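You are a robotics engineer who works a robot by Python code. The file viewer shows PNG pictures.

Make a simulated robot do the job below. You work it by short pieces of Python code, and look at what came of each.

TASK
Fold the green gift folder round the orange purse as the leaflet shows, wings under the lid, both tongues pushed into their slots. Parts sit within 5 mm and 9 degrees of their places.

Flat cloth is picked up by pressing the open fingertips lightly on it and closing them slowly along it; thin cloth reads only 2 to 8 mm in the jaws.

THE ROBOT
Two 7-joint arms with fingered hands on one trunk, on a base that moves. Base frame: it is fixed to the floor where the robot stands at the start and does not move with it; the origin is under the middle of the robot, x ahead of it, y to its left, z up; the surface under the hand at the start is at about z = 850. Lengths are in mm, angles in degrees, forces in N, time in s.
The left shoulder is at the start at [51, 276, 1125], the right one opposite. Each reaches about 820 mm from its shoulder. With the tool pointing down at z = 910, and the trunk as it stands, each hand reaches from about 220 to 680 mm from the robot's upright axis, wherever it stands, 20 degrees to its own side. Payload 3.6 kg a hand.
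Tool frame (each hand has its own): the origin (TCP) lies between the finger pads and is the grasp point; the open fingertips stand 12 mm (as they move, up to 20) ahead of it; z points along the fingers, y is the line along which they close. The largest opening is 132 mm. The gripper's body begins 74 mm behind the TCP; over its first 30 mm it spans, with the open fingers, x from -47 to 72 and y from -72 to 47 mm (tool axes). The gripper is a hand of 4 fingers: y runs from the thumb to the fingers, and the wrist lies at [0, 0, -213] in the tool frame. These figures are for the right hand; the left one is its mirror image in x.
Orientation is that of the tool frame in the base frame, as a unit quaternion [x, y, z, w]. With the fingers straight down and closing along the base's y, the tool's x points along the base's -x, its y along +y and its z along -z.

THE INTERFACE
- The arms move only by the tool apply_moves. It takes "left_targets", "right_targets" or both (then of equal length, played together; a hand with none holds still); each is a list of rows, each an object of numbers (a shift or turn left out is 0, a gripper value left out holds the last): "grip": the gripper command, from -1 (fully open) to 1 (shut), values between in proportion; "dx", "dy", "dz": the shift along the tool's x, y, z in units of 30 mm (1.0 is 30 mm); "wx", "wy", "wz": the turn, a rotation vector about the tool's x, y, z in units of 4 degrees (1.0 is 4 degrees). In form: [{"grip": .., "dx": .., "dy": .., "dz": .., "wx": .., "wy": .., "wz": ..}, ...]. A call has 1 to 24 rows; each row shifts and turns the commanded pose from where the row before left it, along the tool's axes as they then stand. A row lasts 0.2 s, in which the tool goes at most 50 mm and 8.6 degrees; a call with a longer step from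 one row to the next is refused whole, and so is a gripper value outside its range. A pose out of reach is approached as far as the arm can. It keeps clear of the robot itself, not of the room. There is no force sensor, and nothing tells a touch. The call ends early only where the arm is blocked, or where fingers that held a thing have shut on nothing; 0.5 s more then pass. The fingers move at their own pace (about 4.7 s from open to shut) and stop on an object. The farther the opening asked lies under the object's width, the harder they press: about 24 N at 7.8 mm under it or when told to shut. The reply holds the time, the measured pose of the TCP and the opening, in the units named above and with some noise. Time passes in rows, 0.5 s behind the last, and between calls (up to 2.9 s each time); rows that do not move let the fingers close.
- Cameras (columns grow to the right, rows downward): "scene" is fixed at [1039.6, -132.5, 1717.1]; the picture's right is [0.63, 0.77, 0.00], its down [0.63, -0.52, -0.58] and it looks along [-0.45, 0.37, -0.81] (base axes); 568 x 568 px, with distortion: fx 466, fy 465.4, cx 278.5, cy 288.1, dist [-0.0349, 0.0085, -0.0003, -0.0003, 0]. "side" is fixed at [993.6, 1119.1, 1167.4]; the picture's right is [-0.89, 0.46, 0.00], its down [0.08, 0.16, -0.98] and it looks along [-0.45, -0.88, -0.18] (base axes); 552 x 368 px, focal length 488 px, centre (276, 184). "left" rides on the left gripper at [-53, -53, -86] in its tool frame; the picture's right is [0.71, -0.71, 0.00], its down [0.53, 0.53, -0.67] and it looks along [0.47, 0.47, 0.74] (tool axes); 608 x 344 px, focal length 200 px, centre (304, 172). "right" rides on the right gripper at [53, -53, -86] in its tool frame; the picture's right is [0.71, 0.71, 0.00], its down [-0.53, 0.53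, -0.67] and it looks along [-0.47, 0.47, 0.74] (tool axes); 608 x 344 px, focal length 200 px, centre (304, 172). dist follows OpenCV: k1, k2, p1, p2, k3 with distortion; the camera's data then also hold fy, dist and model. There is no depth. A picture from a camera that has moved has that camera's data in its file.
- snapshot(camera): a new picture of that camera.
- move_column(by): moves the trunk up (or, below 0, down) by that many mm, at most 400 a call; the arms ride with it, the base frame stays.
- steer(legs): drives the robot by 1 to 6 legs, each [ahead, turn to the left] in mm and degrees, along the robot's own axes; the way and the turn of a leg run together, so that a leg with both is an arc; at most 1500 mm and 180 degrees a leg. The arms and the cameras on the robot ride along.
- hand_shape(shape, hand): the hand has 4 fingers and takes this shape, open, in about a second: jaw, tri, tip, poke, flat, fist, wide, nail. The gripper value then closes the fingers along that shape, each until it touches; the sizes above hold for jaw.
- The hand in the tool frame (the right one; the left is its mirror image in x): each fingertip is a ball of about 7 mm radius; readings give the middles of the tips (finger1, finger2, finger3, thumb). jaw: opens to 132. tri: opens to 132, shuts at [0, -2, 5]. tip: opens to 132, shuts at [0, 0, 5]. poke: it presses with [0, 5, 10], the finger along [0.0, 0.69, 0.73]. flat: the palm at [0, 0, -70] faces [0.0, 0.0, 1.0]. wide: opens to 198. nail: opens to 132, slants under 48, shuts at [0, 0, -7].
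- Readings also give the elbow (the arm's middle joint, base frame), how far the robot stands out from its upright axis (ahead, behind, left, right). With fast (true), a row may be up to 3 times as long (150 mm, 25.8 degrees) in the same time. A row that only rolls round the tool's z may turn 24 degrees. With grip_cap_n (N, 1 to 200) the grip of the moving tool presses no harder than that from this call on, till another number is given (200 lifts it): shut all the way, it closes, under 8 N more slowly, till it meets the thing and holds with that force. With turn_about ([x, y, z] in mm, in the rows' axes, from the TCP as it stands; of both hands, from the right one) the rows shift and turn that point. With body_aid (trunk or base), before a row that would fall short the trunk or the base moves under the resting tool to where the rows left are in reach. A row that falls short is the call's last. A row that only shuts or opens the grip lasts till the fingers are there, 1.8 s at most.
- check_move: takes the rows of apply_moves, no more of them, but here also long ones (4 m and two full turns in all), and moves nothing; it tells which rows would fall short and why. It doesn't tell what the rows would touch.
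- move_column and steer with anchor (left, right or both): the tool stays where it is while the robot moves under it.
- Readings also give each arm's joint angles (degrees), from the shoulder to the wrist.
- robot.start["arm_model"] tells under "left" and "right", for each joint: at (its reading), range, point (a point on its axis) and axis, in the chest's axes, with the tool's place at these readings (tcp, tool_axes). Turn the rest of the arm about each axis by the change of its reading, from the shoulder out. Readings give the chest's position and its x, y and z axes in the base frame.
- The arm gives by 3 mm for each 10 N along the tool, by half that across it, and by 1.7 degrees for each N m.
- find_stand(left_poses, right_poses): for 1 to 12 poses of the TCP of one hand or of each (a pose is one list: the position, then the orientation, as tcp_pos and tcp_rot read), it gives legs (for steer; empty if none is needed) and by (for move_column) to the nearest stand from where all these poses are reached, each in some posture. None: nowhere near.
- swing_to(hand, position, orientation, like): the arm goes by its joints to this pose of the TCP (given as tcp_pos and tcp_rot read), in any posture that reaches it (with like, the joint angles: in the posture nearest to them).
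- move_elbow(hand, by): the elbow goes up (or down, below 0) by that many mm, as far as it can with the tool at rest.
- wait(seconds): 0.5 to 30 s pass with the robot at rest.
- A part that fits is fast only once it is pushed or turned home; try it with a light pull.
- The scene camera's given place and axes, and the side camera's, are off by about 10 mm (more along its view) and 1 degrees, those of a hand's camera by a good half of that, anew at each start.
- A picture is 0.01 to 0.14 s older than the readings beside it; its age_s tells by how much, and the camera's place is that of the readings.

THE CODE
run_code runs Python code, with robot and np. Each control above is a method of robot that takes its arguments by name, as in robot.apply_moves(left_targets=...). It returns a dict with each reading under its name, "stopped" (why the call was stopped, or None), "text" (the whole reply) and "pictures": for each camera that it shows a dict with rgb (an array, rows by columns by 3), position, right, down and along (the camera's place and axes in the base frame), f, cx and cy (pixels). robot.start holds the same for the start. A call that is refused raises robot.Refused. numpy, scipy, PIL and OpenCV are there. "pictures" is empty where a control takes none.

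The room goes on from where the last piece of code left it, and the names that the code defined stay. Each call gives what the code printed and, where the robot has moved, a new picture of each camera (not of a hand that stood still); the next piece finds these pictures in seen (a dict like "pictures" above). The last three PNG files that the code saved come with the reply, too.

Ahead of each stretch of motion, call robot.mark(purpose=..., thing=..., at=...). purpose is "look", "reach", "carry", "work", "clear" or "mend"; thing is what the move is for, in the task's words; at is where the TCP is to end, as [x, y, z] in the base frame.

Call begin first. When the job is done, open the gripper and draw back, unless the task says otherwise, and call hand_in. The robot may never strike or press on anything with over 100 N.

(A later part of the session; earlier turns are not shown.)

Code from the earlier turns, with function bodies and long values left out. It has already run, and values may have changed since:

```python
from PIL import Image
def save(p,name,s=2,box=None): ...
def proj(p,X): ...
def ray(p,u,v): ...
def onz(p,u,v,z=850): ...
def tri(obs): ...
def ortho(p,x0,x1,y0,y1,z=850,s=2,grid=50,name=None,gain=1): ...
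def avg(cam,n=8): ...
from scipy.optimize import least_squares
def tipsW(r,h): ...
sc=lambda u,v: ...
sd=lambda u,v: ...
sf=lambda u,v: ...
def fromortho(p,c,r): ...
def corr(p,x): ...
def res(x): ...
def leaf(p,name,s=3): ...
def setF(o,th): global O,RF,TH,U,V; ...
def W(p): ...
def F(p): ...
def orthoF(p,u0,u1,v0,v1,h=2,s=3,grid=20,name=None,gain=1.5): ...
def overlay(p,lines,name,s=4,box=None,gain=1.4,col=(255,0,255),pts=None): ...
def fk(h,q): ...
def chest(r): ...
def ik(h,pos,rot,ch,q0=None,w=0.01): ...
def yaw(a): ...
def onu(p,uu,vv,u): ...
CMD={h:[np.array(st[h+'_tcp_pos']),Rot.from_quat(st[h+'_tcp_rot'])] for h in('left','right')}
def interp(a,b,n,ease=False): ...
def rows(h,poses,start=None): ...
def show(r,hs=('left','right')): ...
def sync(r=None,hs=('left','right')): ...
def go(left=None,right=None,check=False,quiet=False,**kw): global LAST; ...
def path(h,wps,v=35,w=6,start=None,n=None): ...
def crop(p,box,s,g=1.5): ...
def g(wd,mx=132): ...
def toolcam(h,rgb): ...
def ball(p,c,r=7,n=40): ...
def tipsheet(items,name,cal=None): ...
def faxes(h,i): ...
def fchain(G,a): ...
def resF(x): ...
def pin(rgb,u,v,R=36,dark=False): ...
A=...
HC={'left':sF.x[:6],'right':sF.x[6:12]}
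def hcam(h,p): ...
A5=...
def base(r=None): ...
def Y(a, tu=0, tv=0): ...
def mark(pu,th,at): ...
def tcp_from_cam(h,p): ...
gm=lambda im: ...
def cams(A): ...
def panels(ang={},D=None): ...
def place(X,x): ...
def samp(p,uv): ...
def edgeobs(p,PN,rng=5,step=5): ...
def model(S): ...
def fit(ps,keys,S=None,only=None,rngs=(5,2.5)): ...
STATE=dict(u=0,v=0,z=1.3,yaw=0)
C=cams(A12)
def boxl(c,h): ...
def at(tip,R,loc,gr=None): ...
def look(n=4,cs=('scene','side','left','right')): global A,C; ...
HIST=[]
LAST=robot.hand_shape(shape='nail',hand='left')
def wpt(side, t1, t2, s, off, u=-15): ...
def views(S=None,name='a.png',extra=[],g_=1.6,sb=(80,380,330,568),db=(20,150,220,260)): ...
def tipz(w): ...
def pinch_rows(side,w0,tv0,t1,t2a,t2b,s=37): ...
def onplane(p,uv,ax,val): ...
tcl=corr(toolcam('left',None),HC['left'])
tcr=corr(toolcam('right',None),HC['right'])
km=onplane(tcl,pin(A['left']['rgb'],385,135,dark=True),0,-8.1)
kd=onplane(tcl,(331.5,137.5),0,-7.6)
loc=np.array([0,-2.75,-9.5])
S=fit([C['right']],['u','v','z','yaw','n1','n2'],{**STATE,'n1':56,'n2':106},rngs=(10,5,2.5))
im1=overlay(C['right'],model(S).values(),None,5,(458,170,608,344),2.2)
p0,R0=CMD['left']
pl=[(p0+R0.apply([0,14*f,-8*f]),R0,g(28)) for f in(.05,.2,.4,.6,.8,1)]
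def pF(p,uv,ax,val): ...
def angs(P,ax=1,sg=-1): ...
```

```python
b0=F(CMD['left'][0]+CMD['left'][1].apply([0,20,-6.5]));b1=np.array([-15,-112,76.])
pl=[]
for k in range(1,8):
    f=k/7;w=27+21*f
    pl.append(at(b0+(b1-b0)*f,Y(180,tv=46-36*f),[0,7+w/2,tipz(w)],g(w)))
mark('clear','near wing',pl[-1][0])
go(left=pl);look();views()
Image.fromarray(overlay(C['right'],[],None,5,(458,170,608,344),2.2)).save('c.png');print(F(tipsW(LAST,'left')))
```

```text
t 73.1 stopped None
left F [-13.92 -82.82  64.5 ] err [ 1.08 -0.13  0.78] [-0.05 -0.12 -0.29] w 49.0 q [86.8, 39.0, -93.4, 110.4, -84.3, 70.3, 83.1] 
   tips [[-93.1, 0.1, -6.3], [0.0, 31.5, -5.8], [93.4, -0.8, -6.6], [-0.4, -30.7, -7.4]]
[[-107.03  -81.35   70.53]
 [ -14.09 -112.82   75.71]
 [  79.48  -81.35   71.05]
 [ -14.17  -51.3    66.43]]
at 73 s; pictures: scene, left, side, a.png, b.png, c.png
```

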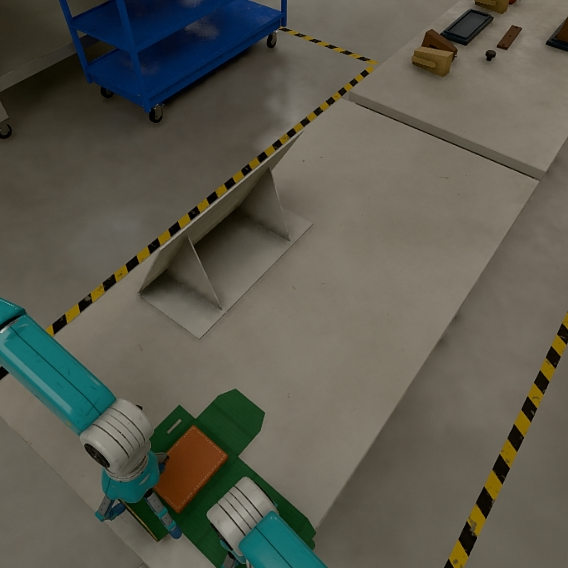

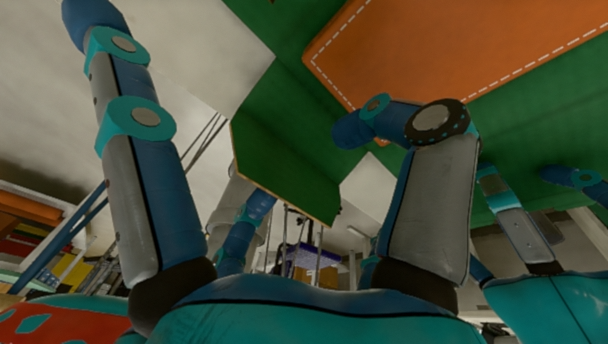

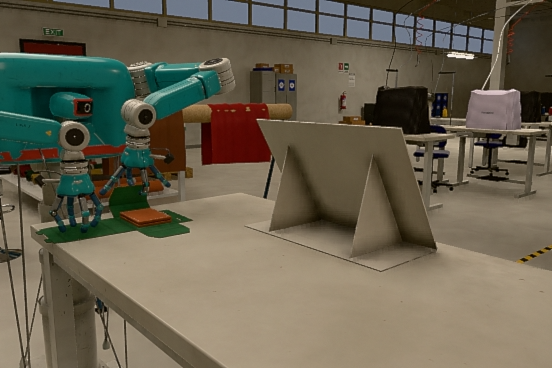

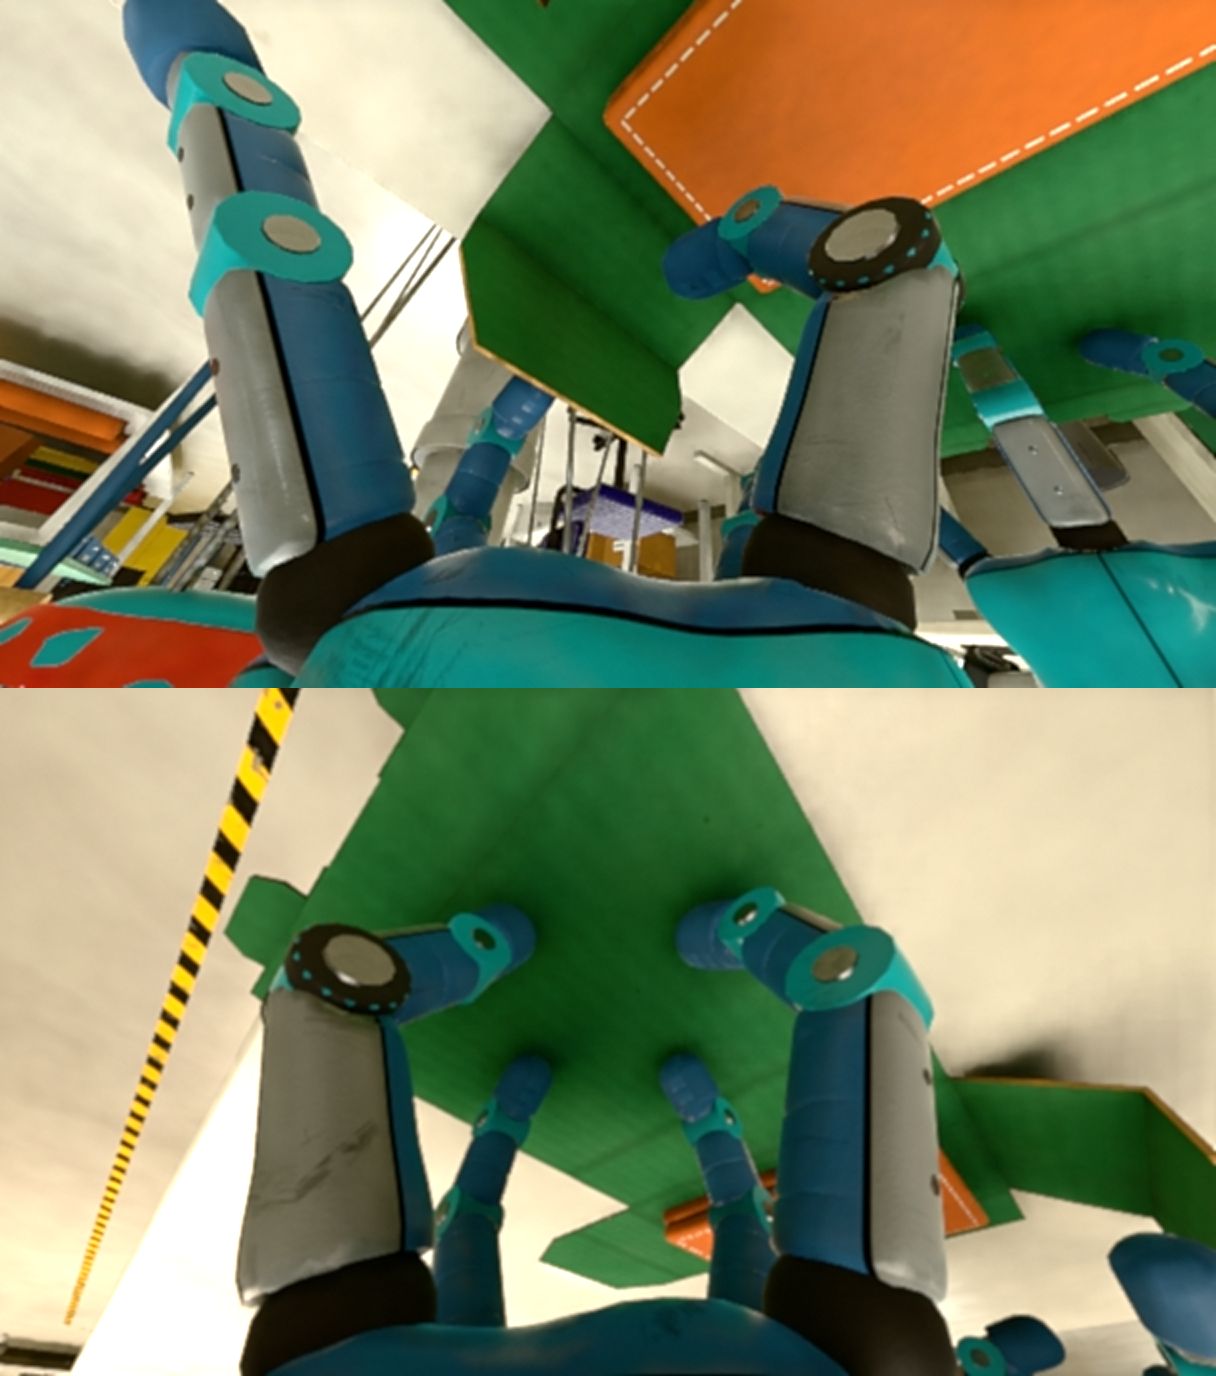

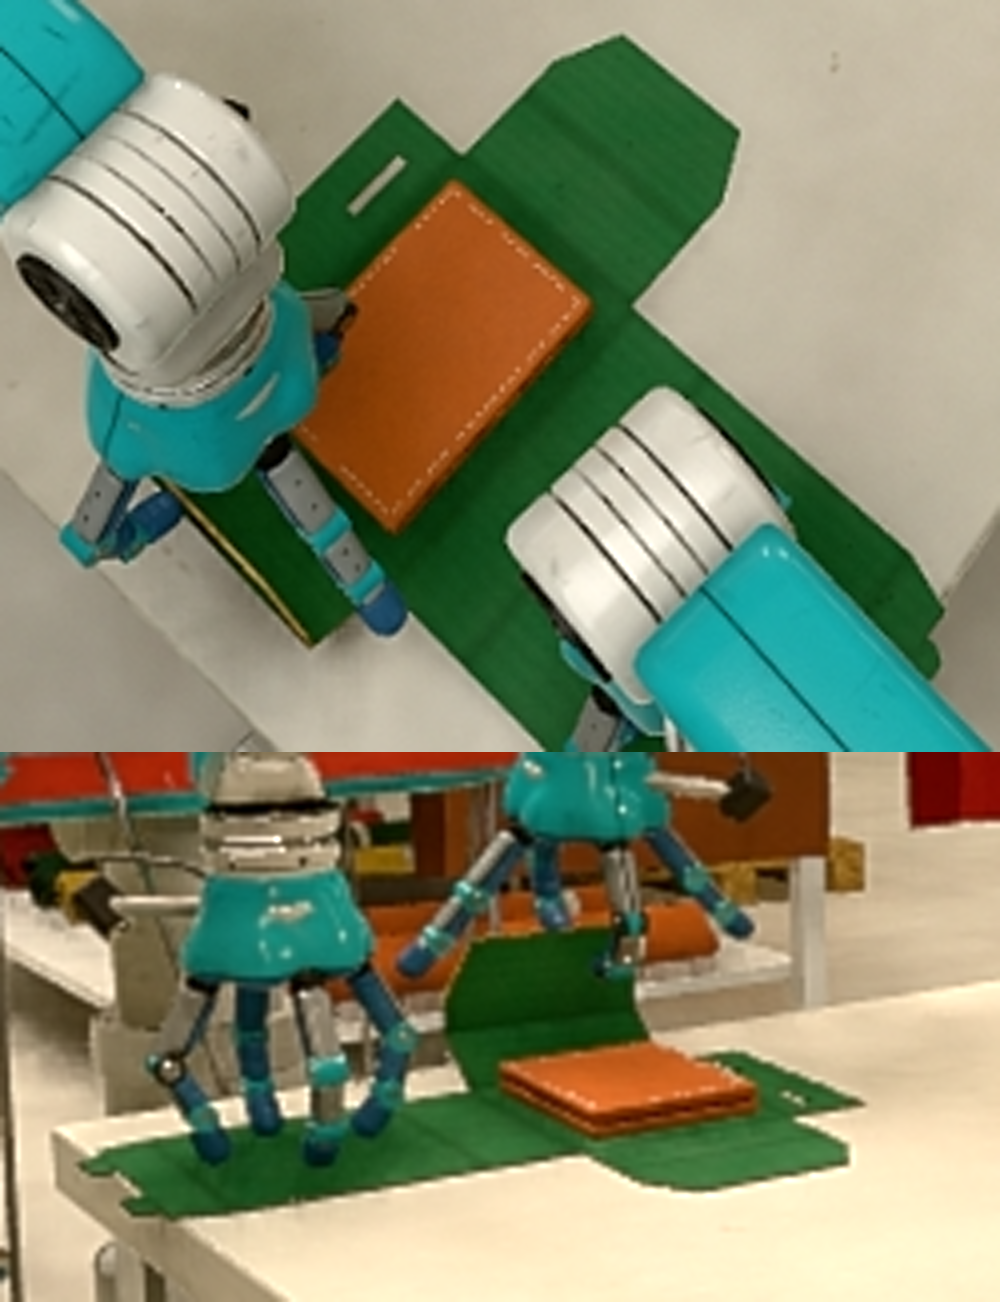

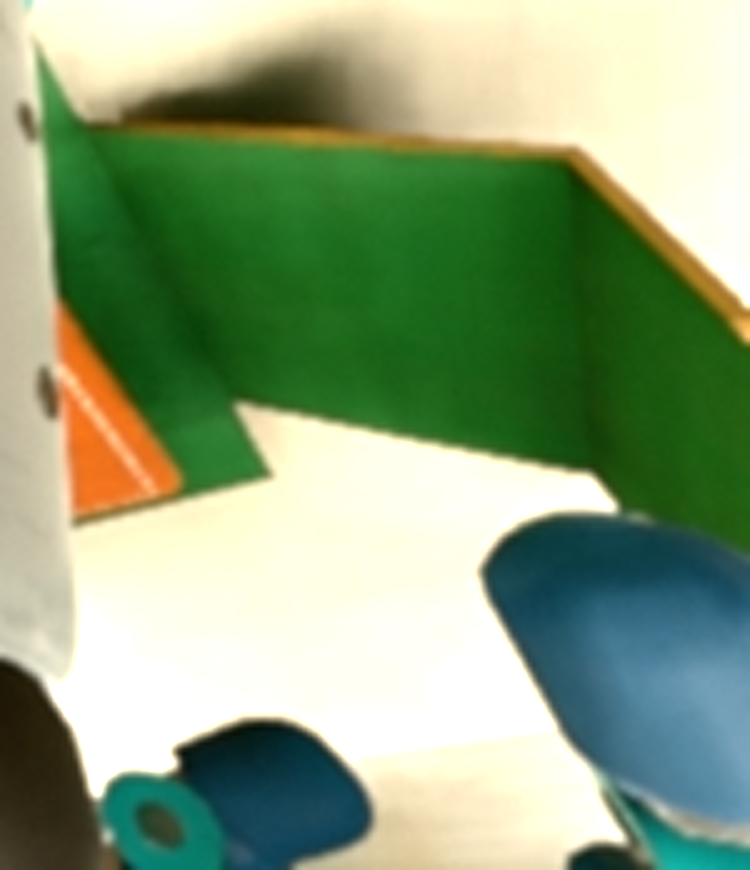

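```python
angs([pF(C['right'],np.array(uv)/5+(458,170),0,u) for uv,u in[((85,125),54.5),((575,155),54.5),((738,318),54.5)]])
def fitpts(obs,keys,S=None):
    S=dict(S or STATE)
    def f(x):
        M=model({**S,**dict(zip(keys,x))});return np.ravel([proj(C[c],M[k][i])-uv for c,k,i,uv in obs])
    s=least_squares(f,[S.get(k,0)+.01 for k in keys]);S.update(zip(keys,map(float,s.x)));print({k:round(S[k],1) for k in keys},'res',s.fun.round(1));return S
h2=lambda a,b:np.array([a,b])/2
S=fitpts([('left','n1',0,h2(553,113)),('left','n2',0,h2(478,215)),('left','n2',1,h2(460,243)),('left','n2',2,h2(474,346)),('left','n2',3,h2(661,455)),('left','n2',5,h2(679,370)),('left','n1',3,h2(738,303))],['u','v','z','n1','n2'],{**STATE,'n1':40,'n2':60})
print(F(model(S)['n2']))
```

```text
[[  54.5   -77.75    1.04]
 [  54.5  -111.76   26.24]
 [  54.5  -109.3    45.36]] 
 ang [36.53 97.35] len [42.32 19.29]
{'u': -0.3, 'v': 0.5, 'z': 1.3, 'n1': 33.4, 'n2': 63.2} res [ 0.7 -1.  -0.7  0.1 -0.7  1.8  1.4  0.  -0.3  0.2 -1.3 -0.2  0.3 -1.6]
[[ -55.22 -110.18   24.97]
 [ -55.21 -107.79   45.54]
 [ -38.9  -104.19   76.92]
 [  37.5  -104.46   76.92]
 [  53.79 -108.17   45.54]
 [  53.78 -110.56   24.97]]
at 73 s; pictures: none, as the robot has not moved
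```

```python
b0=F(CMD['left'][0]+CMD['left'][1].apply([0,31,-6.5]));b1=np.array([-15,-138,62.])
pl=[at(b0+(b1-b0)*f,Y(180,tv=10-12*f),[0,31,-6.5]) for f in np.arange(1,5)/4]
mark('reach','near wing',pl[-1][0])
go(left=pl);look()
Image.fromarray(overlay(C['right'],[],None,5,(458,170,608,344),2.2)).save('c.png');print(F(tipsW(LAST,'left')))
overlay(C['left'],model(S).values(),'a.png',2,gain=1.6);
```

```text
t 74.3 stopped None
left F [ -14.52 -106.21   56.3 ] err [ 0.48  0.58 -0.29] [-0.13  0.27 -0.23] w 49.0 q [88.4, 38.7, -97.1, 123.7, -102.4, 68.6, 102.3] 
   tips [[-93.4, 0.8, -6.4], [0.0, 31.5, -5.8], [93.1, 0.3, -6.9], [-0.4, -30.7, -7.4]]
[[-107.89 -106.85   63.11]
 [ -14.62 -137.88   61.07]
 [  78.61 -107.1    62.75]
 [ -14.76  -75.77   64.7 ]]
at 74 s; pictures: scene, left, side, c.png, a.png
```

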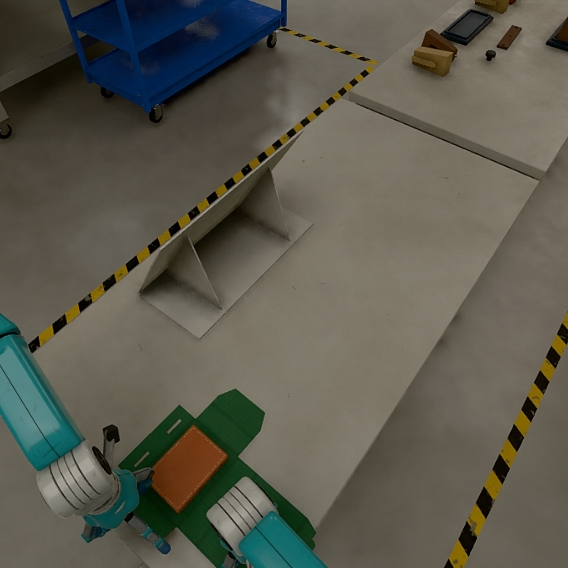

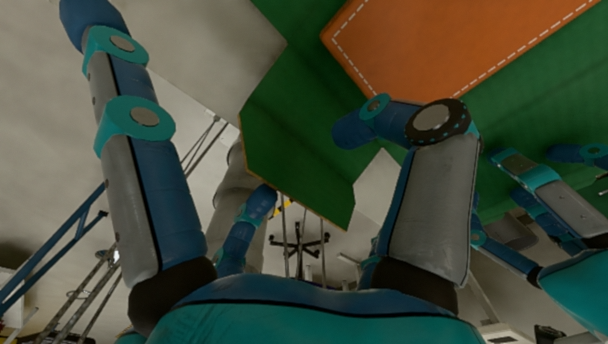

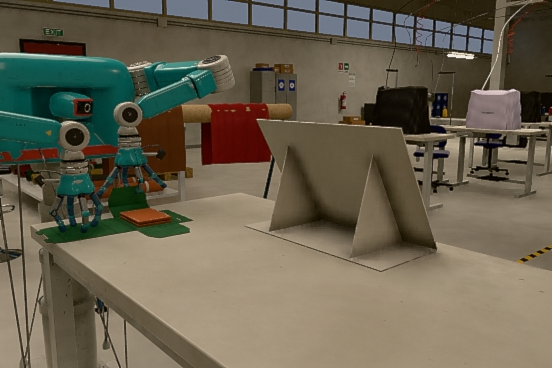

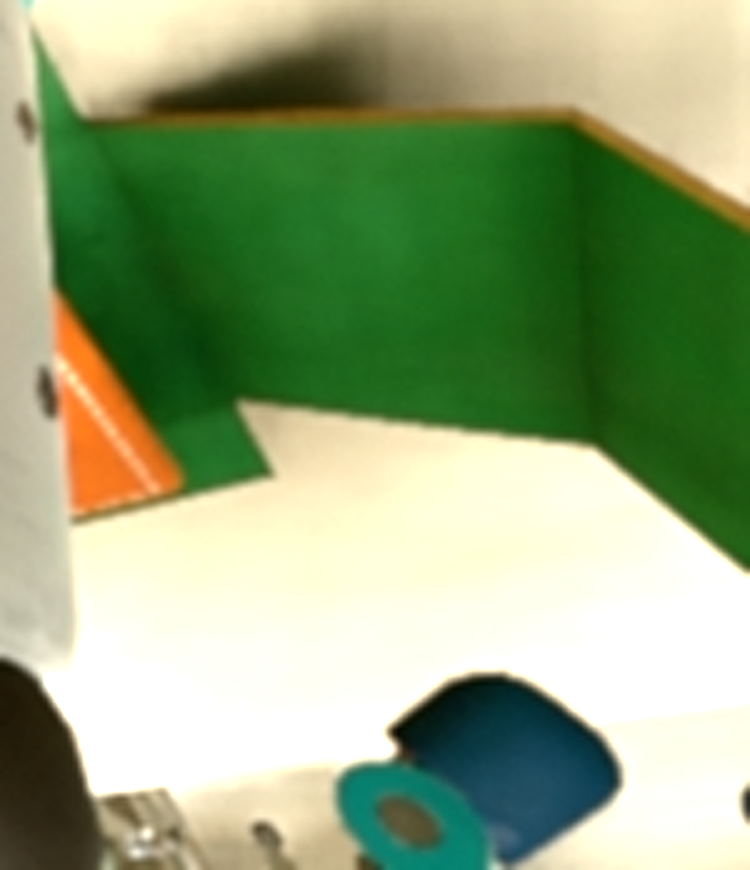

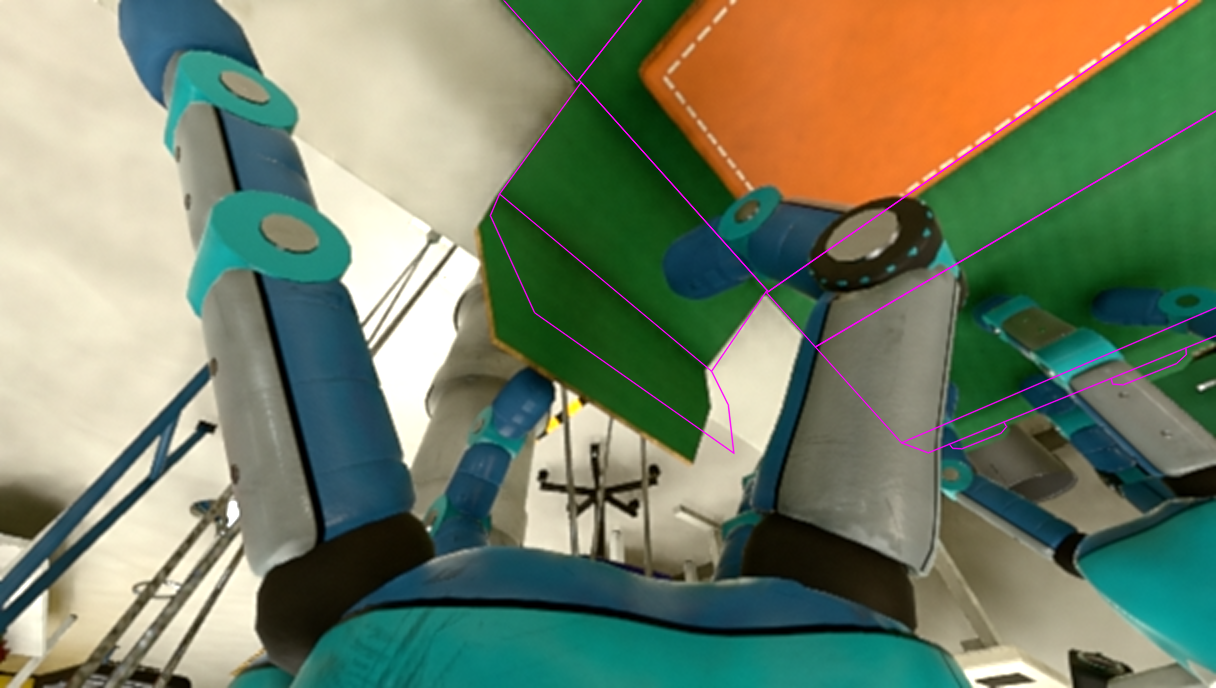

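```python
angs([pF(C['right'],np.array(uv)/5+(458,170),0,u) for uv,u in[((85,123),54.5),((575,116),54.5),((750,220),54.5)]])
S=fitpts([('left','n1',0,h2(575,86)),('left','n2',1,h2(477,232)),('left','n2',2,h2(494,342)),('left','n2',3,h2(692,461)),('left','n2',4,h2(710,403)),('left','n2',5,h2(705,369)),('left','n1',3,h2(764,294))],['u','v','z','n1','n2'],{**STATE,'n1':40,'n2':60})
print(F(model(S)['n2']))
```

```text
[[  54.5   -76.76    0.56]
 [  54.5  -113.64   21.96]
 [  54.5  -115.45   37.04]] 
 ang [30.13 83.14] len [42.64 15.19]
{'u': -0.4, 'v': -1.1, 'z': 0.5, 'n1': 28.3, 'n2': 55.0} res [ 1.4  0.  -0.5 -0.8  1.1 -0.6 -0.7  1.  -0.7  2.1 -1.  -0.  -0.4 -1.3]
[[ -55.31 -113.72   20.91]
 [ -55.32 -116.12   41.47]
 [ -39.03 -119.84   72.85]
 [  37.37 -120.11   72.85]
 [  53.68 -116.5    41.47]
 [  53.69 -114.1    20.91]]
at 74 s; pictures: none, as the robot has not moved
```

```python
STATE.update(v=-1.,z=1.0,yaw=-.35)
R=Y(180,tv=-2);loc=[0,42,4]
pl=[at([-14,-138,54],R,[0,34,-4],g(70)),at([-14,-136,46],R,[0,37,-1]),at([-14,-133,40],R,[0,40,2]),at([-14,-128,38],R,loc)]
T1=[29,36,44,52,60,70,80,90,100,108,114,118]
def wallpush(side,t,s0=17,s1=7,r2=54,u=-14): return wpt(side,t,np.interp(t,[29,58,118],[r2,r2+14,r2+10]),np.interp(t,[29,118],[s0,s1]),7.8,u)
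pl+=[at(wallpush(-1,t),R,loc) for t in T1]
mark('work','near wing',pl[-1][0])
go(left=pl);look();views({**STATE,'n1':118,'n2':64});print(F(tipsW(LAST,'left')))
```

```text
t 78.0 stopped None
left F [-12.67  -7.52  52.4 ] err [ 1.33 -0.81  0.12] [-0.04  0.02  0.01] w 70.2 q [87.8, 36.9, -95.5, 102.6, -94.2, 66.9, 81.6] 
   tips [[-93.4, 0.8, -6.4], [-0.5, 40.5, 3.5], [93.1, 0.3, -6.9], [0.9, -41.5, 3.8]]
[[-106.07   -8.56   58.81]
 [ -13.17  -47.88   47.52]
 [  80.43   -8.04   59.25]
 [ -11.78   34.09   50.02]]
at 78 s; pictures: scene, left, side, a.png, b.png
```

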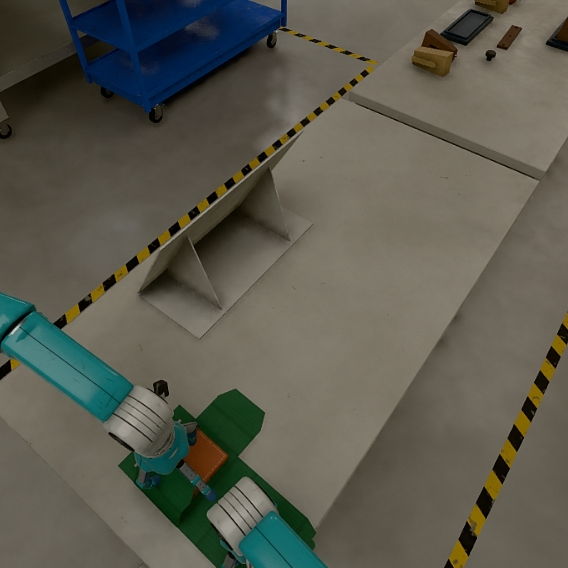

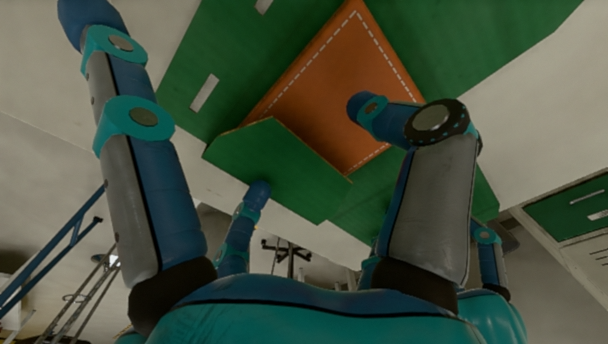

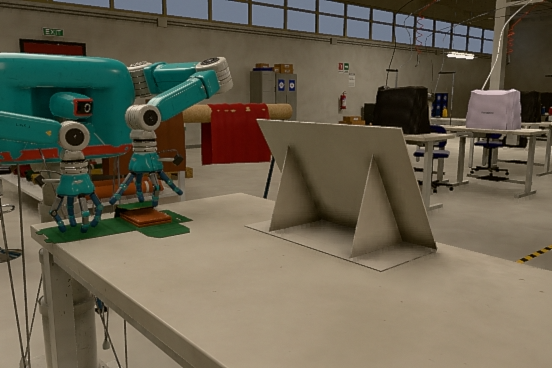

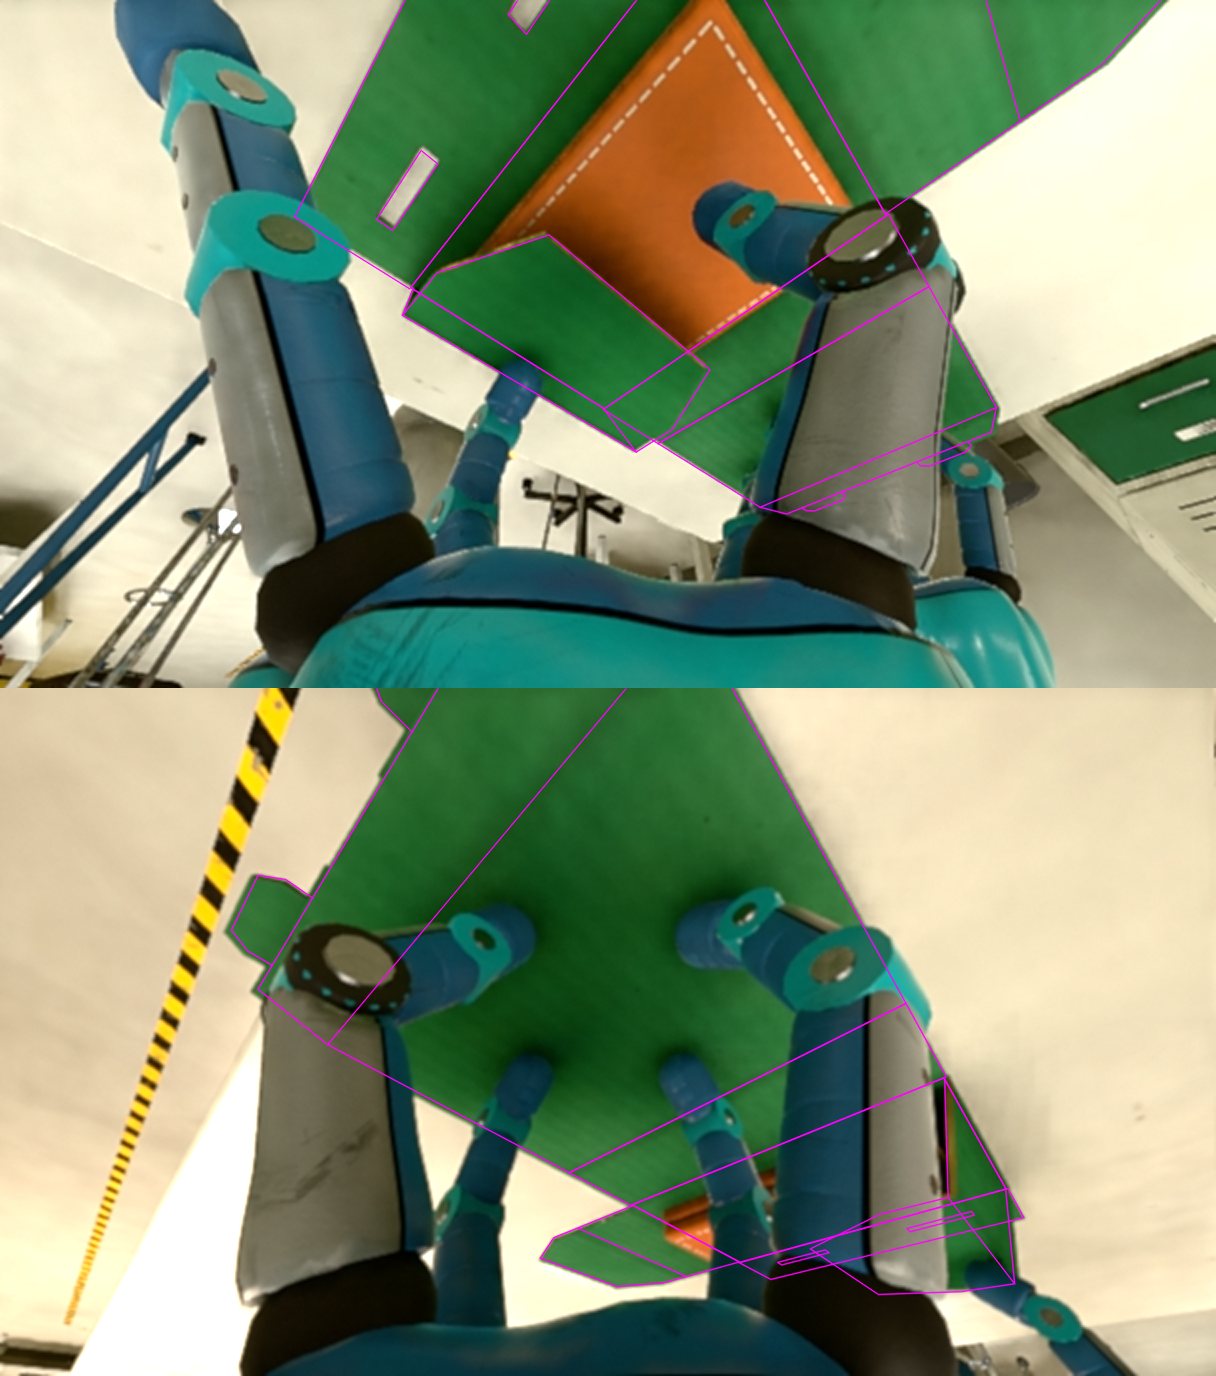

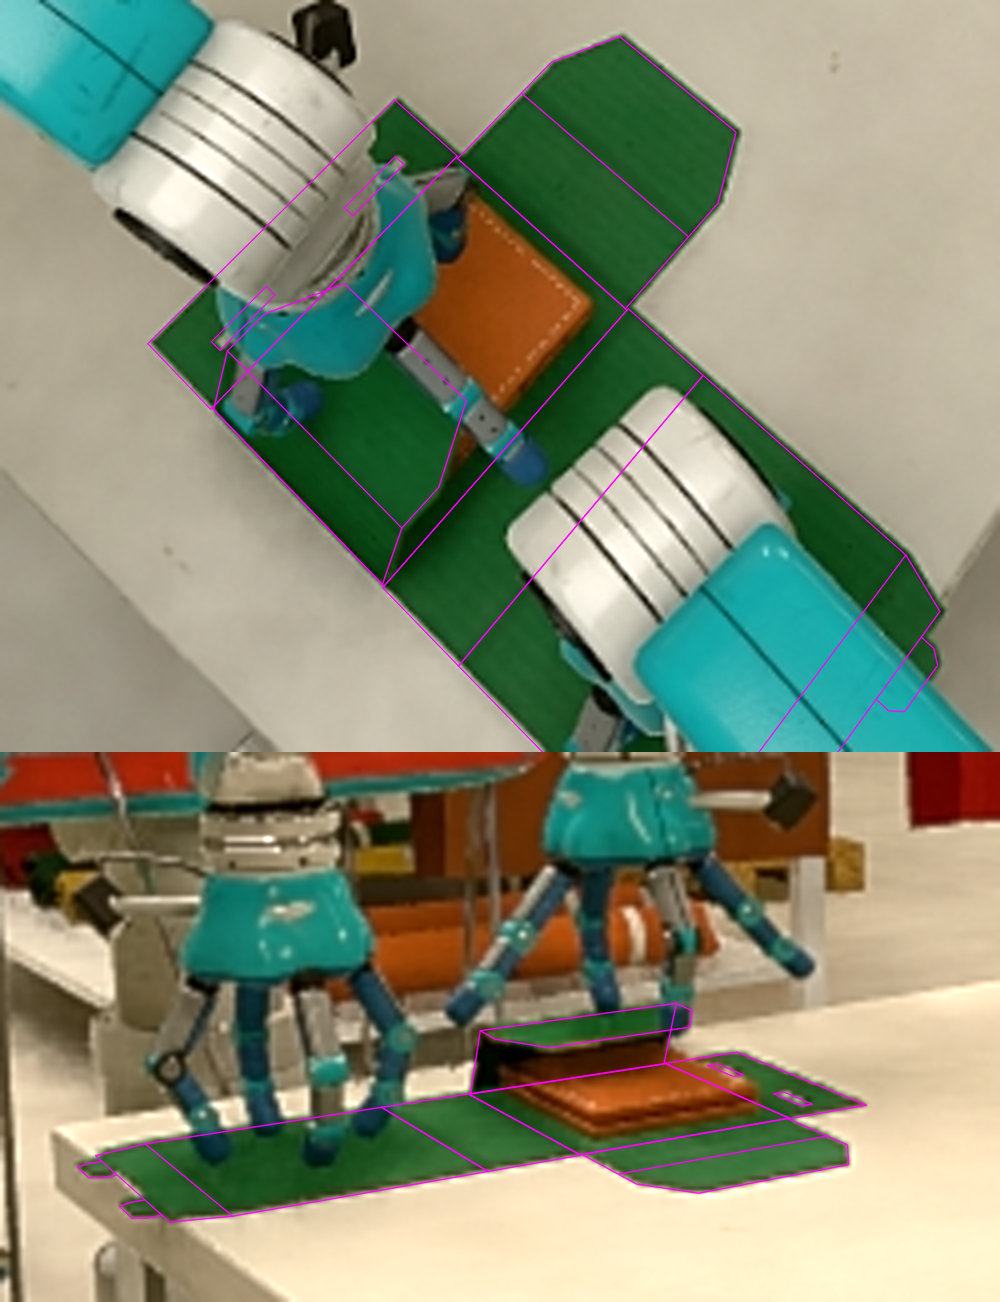

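```python
R=Y(180,tv=-2);loc=[0,41,3.6]
pl=[at(wallpush(-1,t),R,loc) for t in(110,98,85,72)]+[at(wpt(-1,60,54,17,9,-14),R,loc),at(wpt(-1,57,53,25,12,-14),R,loc)]
mark('work','near wing',pl[-1][0])
go(left=pl);look();views({**STATE,'n1':59,'n2':54});print(F(tipsW(LAST,'left')))
Image.fromarray(overlay(C['right'],[],None,5,(458,170,608,344),2.2)).save('c.png')
```

```text
t 79.6 stopped None
left F [-14.5  -60.61  70.5 ] err [-0.5   0.69  0.51] [ 0.19  0.   -0.1 ] w 70.7 q [90.6, 39.8, -96.0, 115.7, -96.3, 67.5, 92.7] 
   tips [[-94.5, -0.5, -6.8], [0.0, 41.9, 4.7], [93.6, 0.2, -7.0], [0.9, -41.5, 3.8]]
[[-108.99  -60.2    77.32]
 [ -14.57 -102.3    64.2 ]
 [  79.1   -61.25   77.48]
 [ -13.52  -19.     68.29]]
at 80 s; pictures: scene, left, side, a.png, b.png, c.png
```

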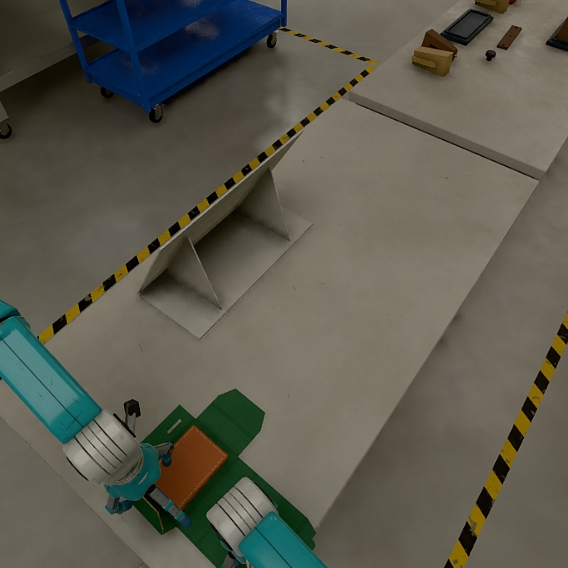

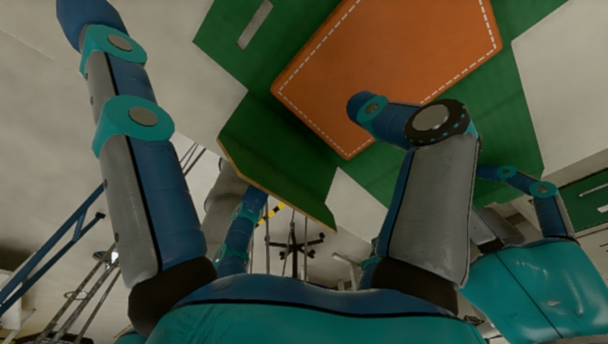

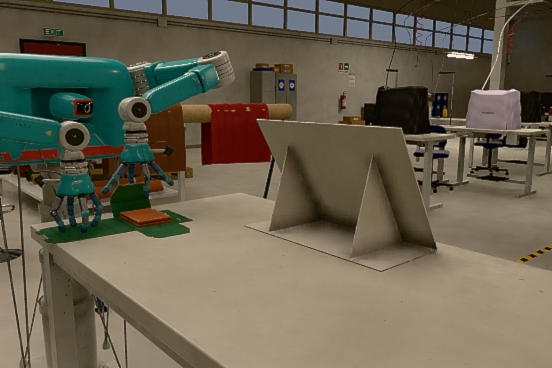

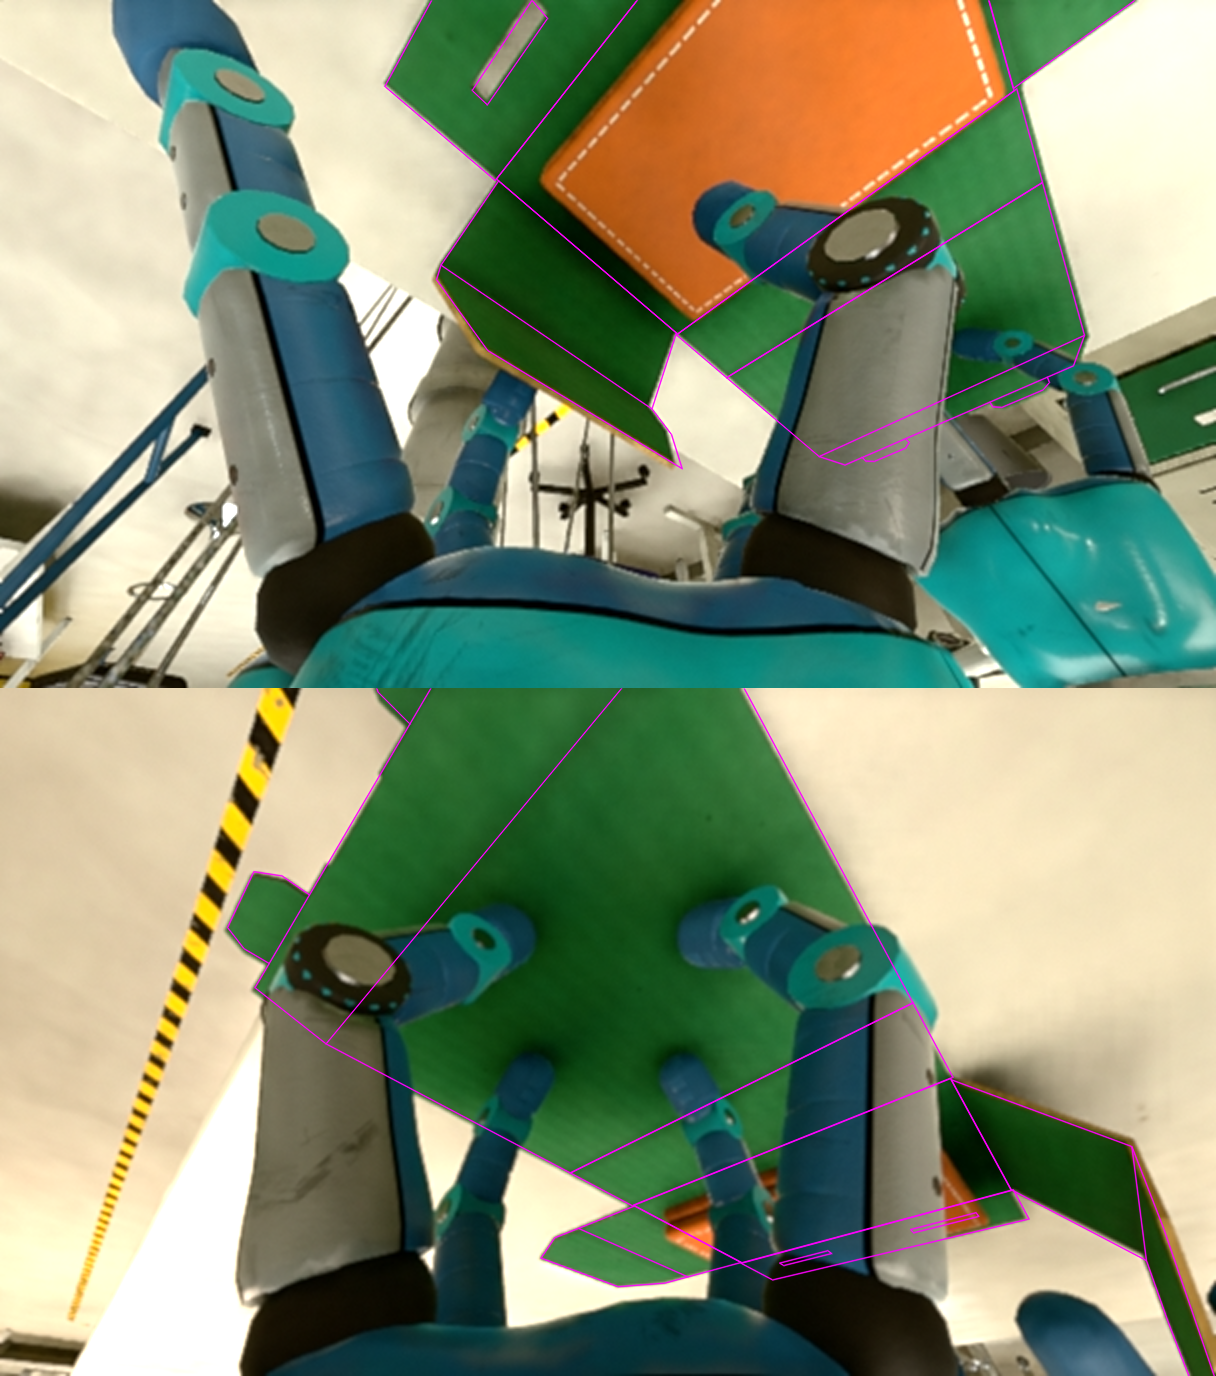

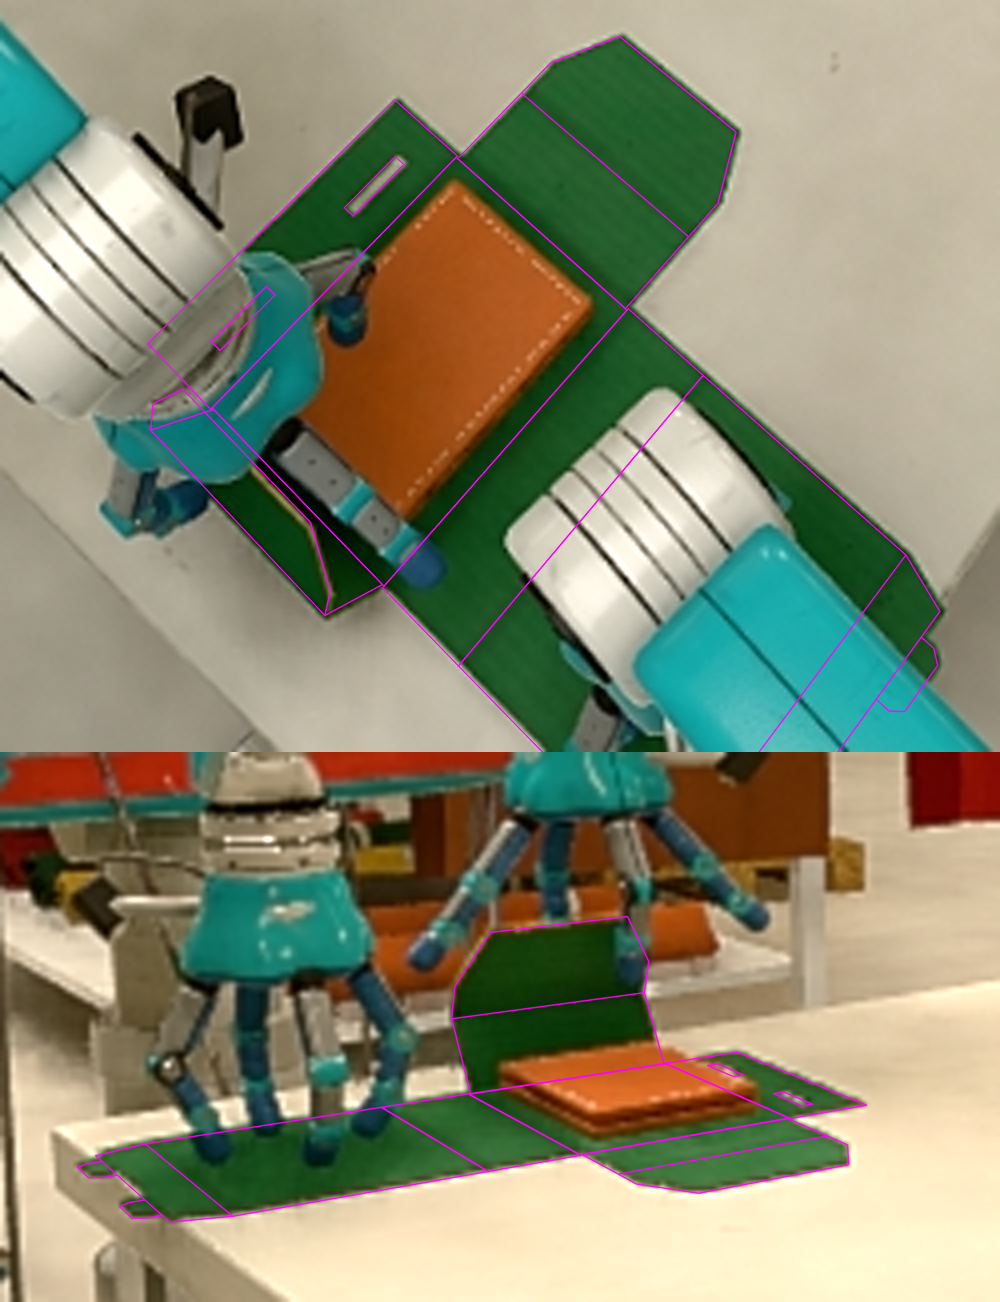

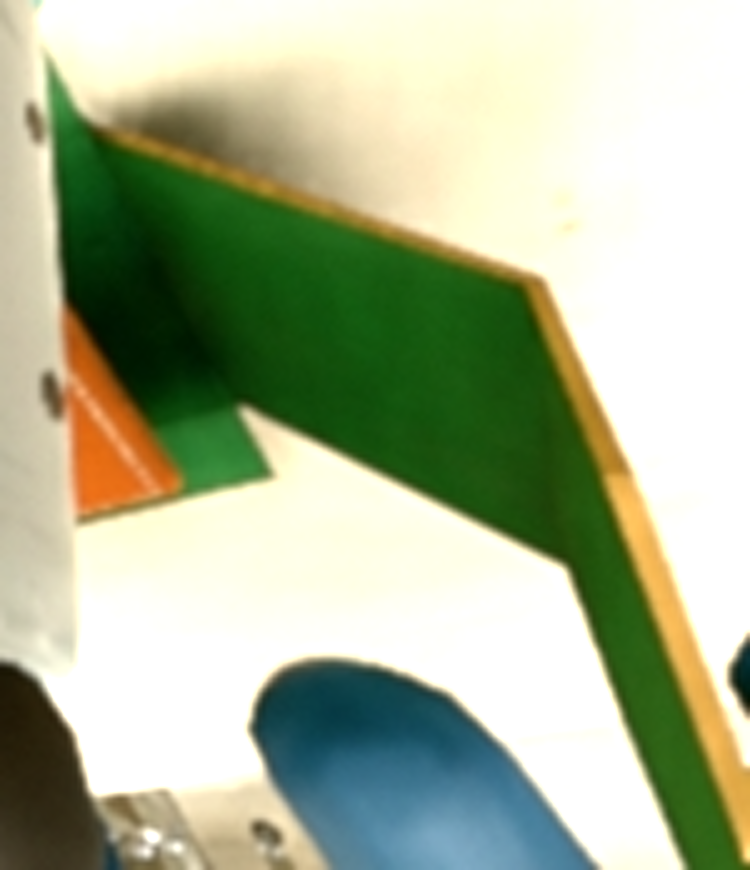

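```python
R=Y(180,tv=-2);loc=[0,41.5,4.2]
def flappress(side,t1a,t2a,t1b,t2b,s0,n,u=-14):
    return [wpt(side,t1a+(t1b-t1a)*f,t2a+(t2b-t2a)*f,s0-7*np.radians((t1b+t2b-t1a-t2a)*f),7.8,u) for f in np.arange(0,n+1)/n]
fp=flappress(-1,59,54,70,128,29,9)
pl=[at(p,R,loc) for p in fp]
mark('work','near wing',pl[-1][0])
go(left=pl);look();views({**STATE,'n1':70,'n2':128});print(F(tipsW(LAST,'left')));show(LAST,['right'])
Image.fromarray(overlay(C['right'],[],None,5,(458,170,608,344),2.2)).save('c.png')
```

```text
t 82.1 stopped None
left F [-12.81 -30.19  48.7 ] err [ 1.19 -0.93 -0.32] [-0.04  0.03 -0.1 ] w 70.5 q [88.1, 37.7, -96.6, 107.7, -96.2, 66.3, 86.4] 
   tips [[-93.4, 0.2, -7.0], [0.2, 40.9, 4.5], [92.8, 0.3, -7.7], [0.9, -41.5, 3.8]]
[[-106.21  -30.46   55.73]
 [ -12.68  -70.91   42.8 ]
 [  79.99  -30.92   56.34]
 [ -11.83   11.41   46.32]]
t 82.1 stopped None
right F [164.91 -10.56  14.6 ] err [-0.17 -0.45  2.3 ] [ 0.16 -0.01  0.31] w 56.4 q [72.6, 32.2, -82.1, 98.5, 75.4, -78.4, -8.3] 
   tips [[35.7, -0.1, 5.2], [-0.2, 34.9, 5.3], [-34.8, 0.4, 4.6], [-0.6, -35.6, 4.8]]
at 82 s; pictures: scene, left, side, a.png, b.png, c.png
```

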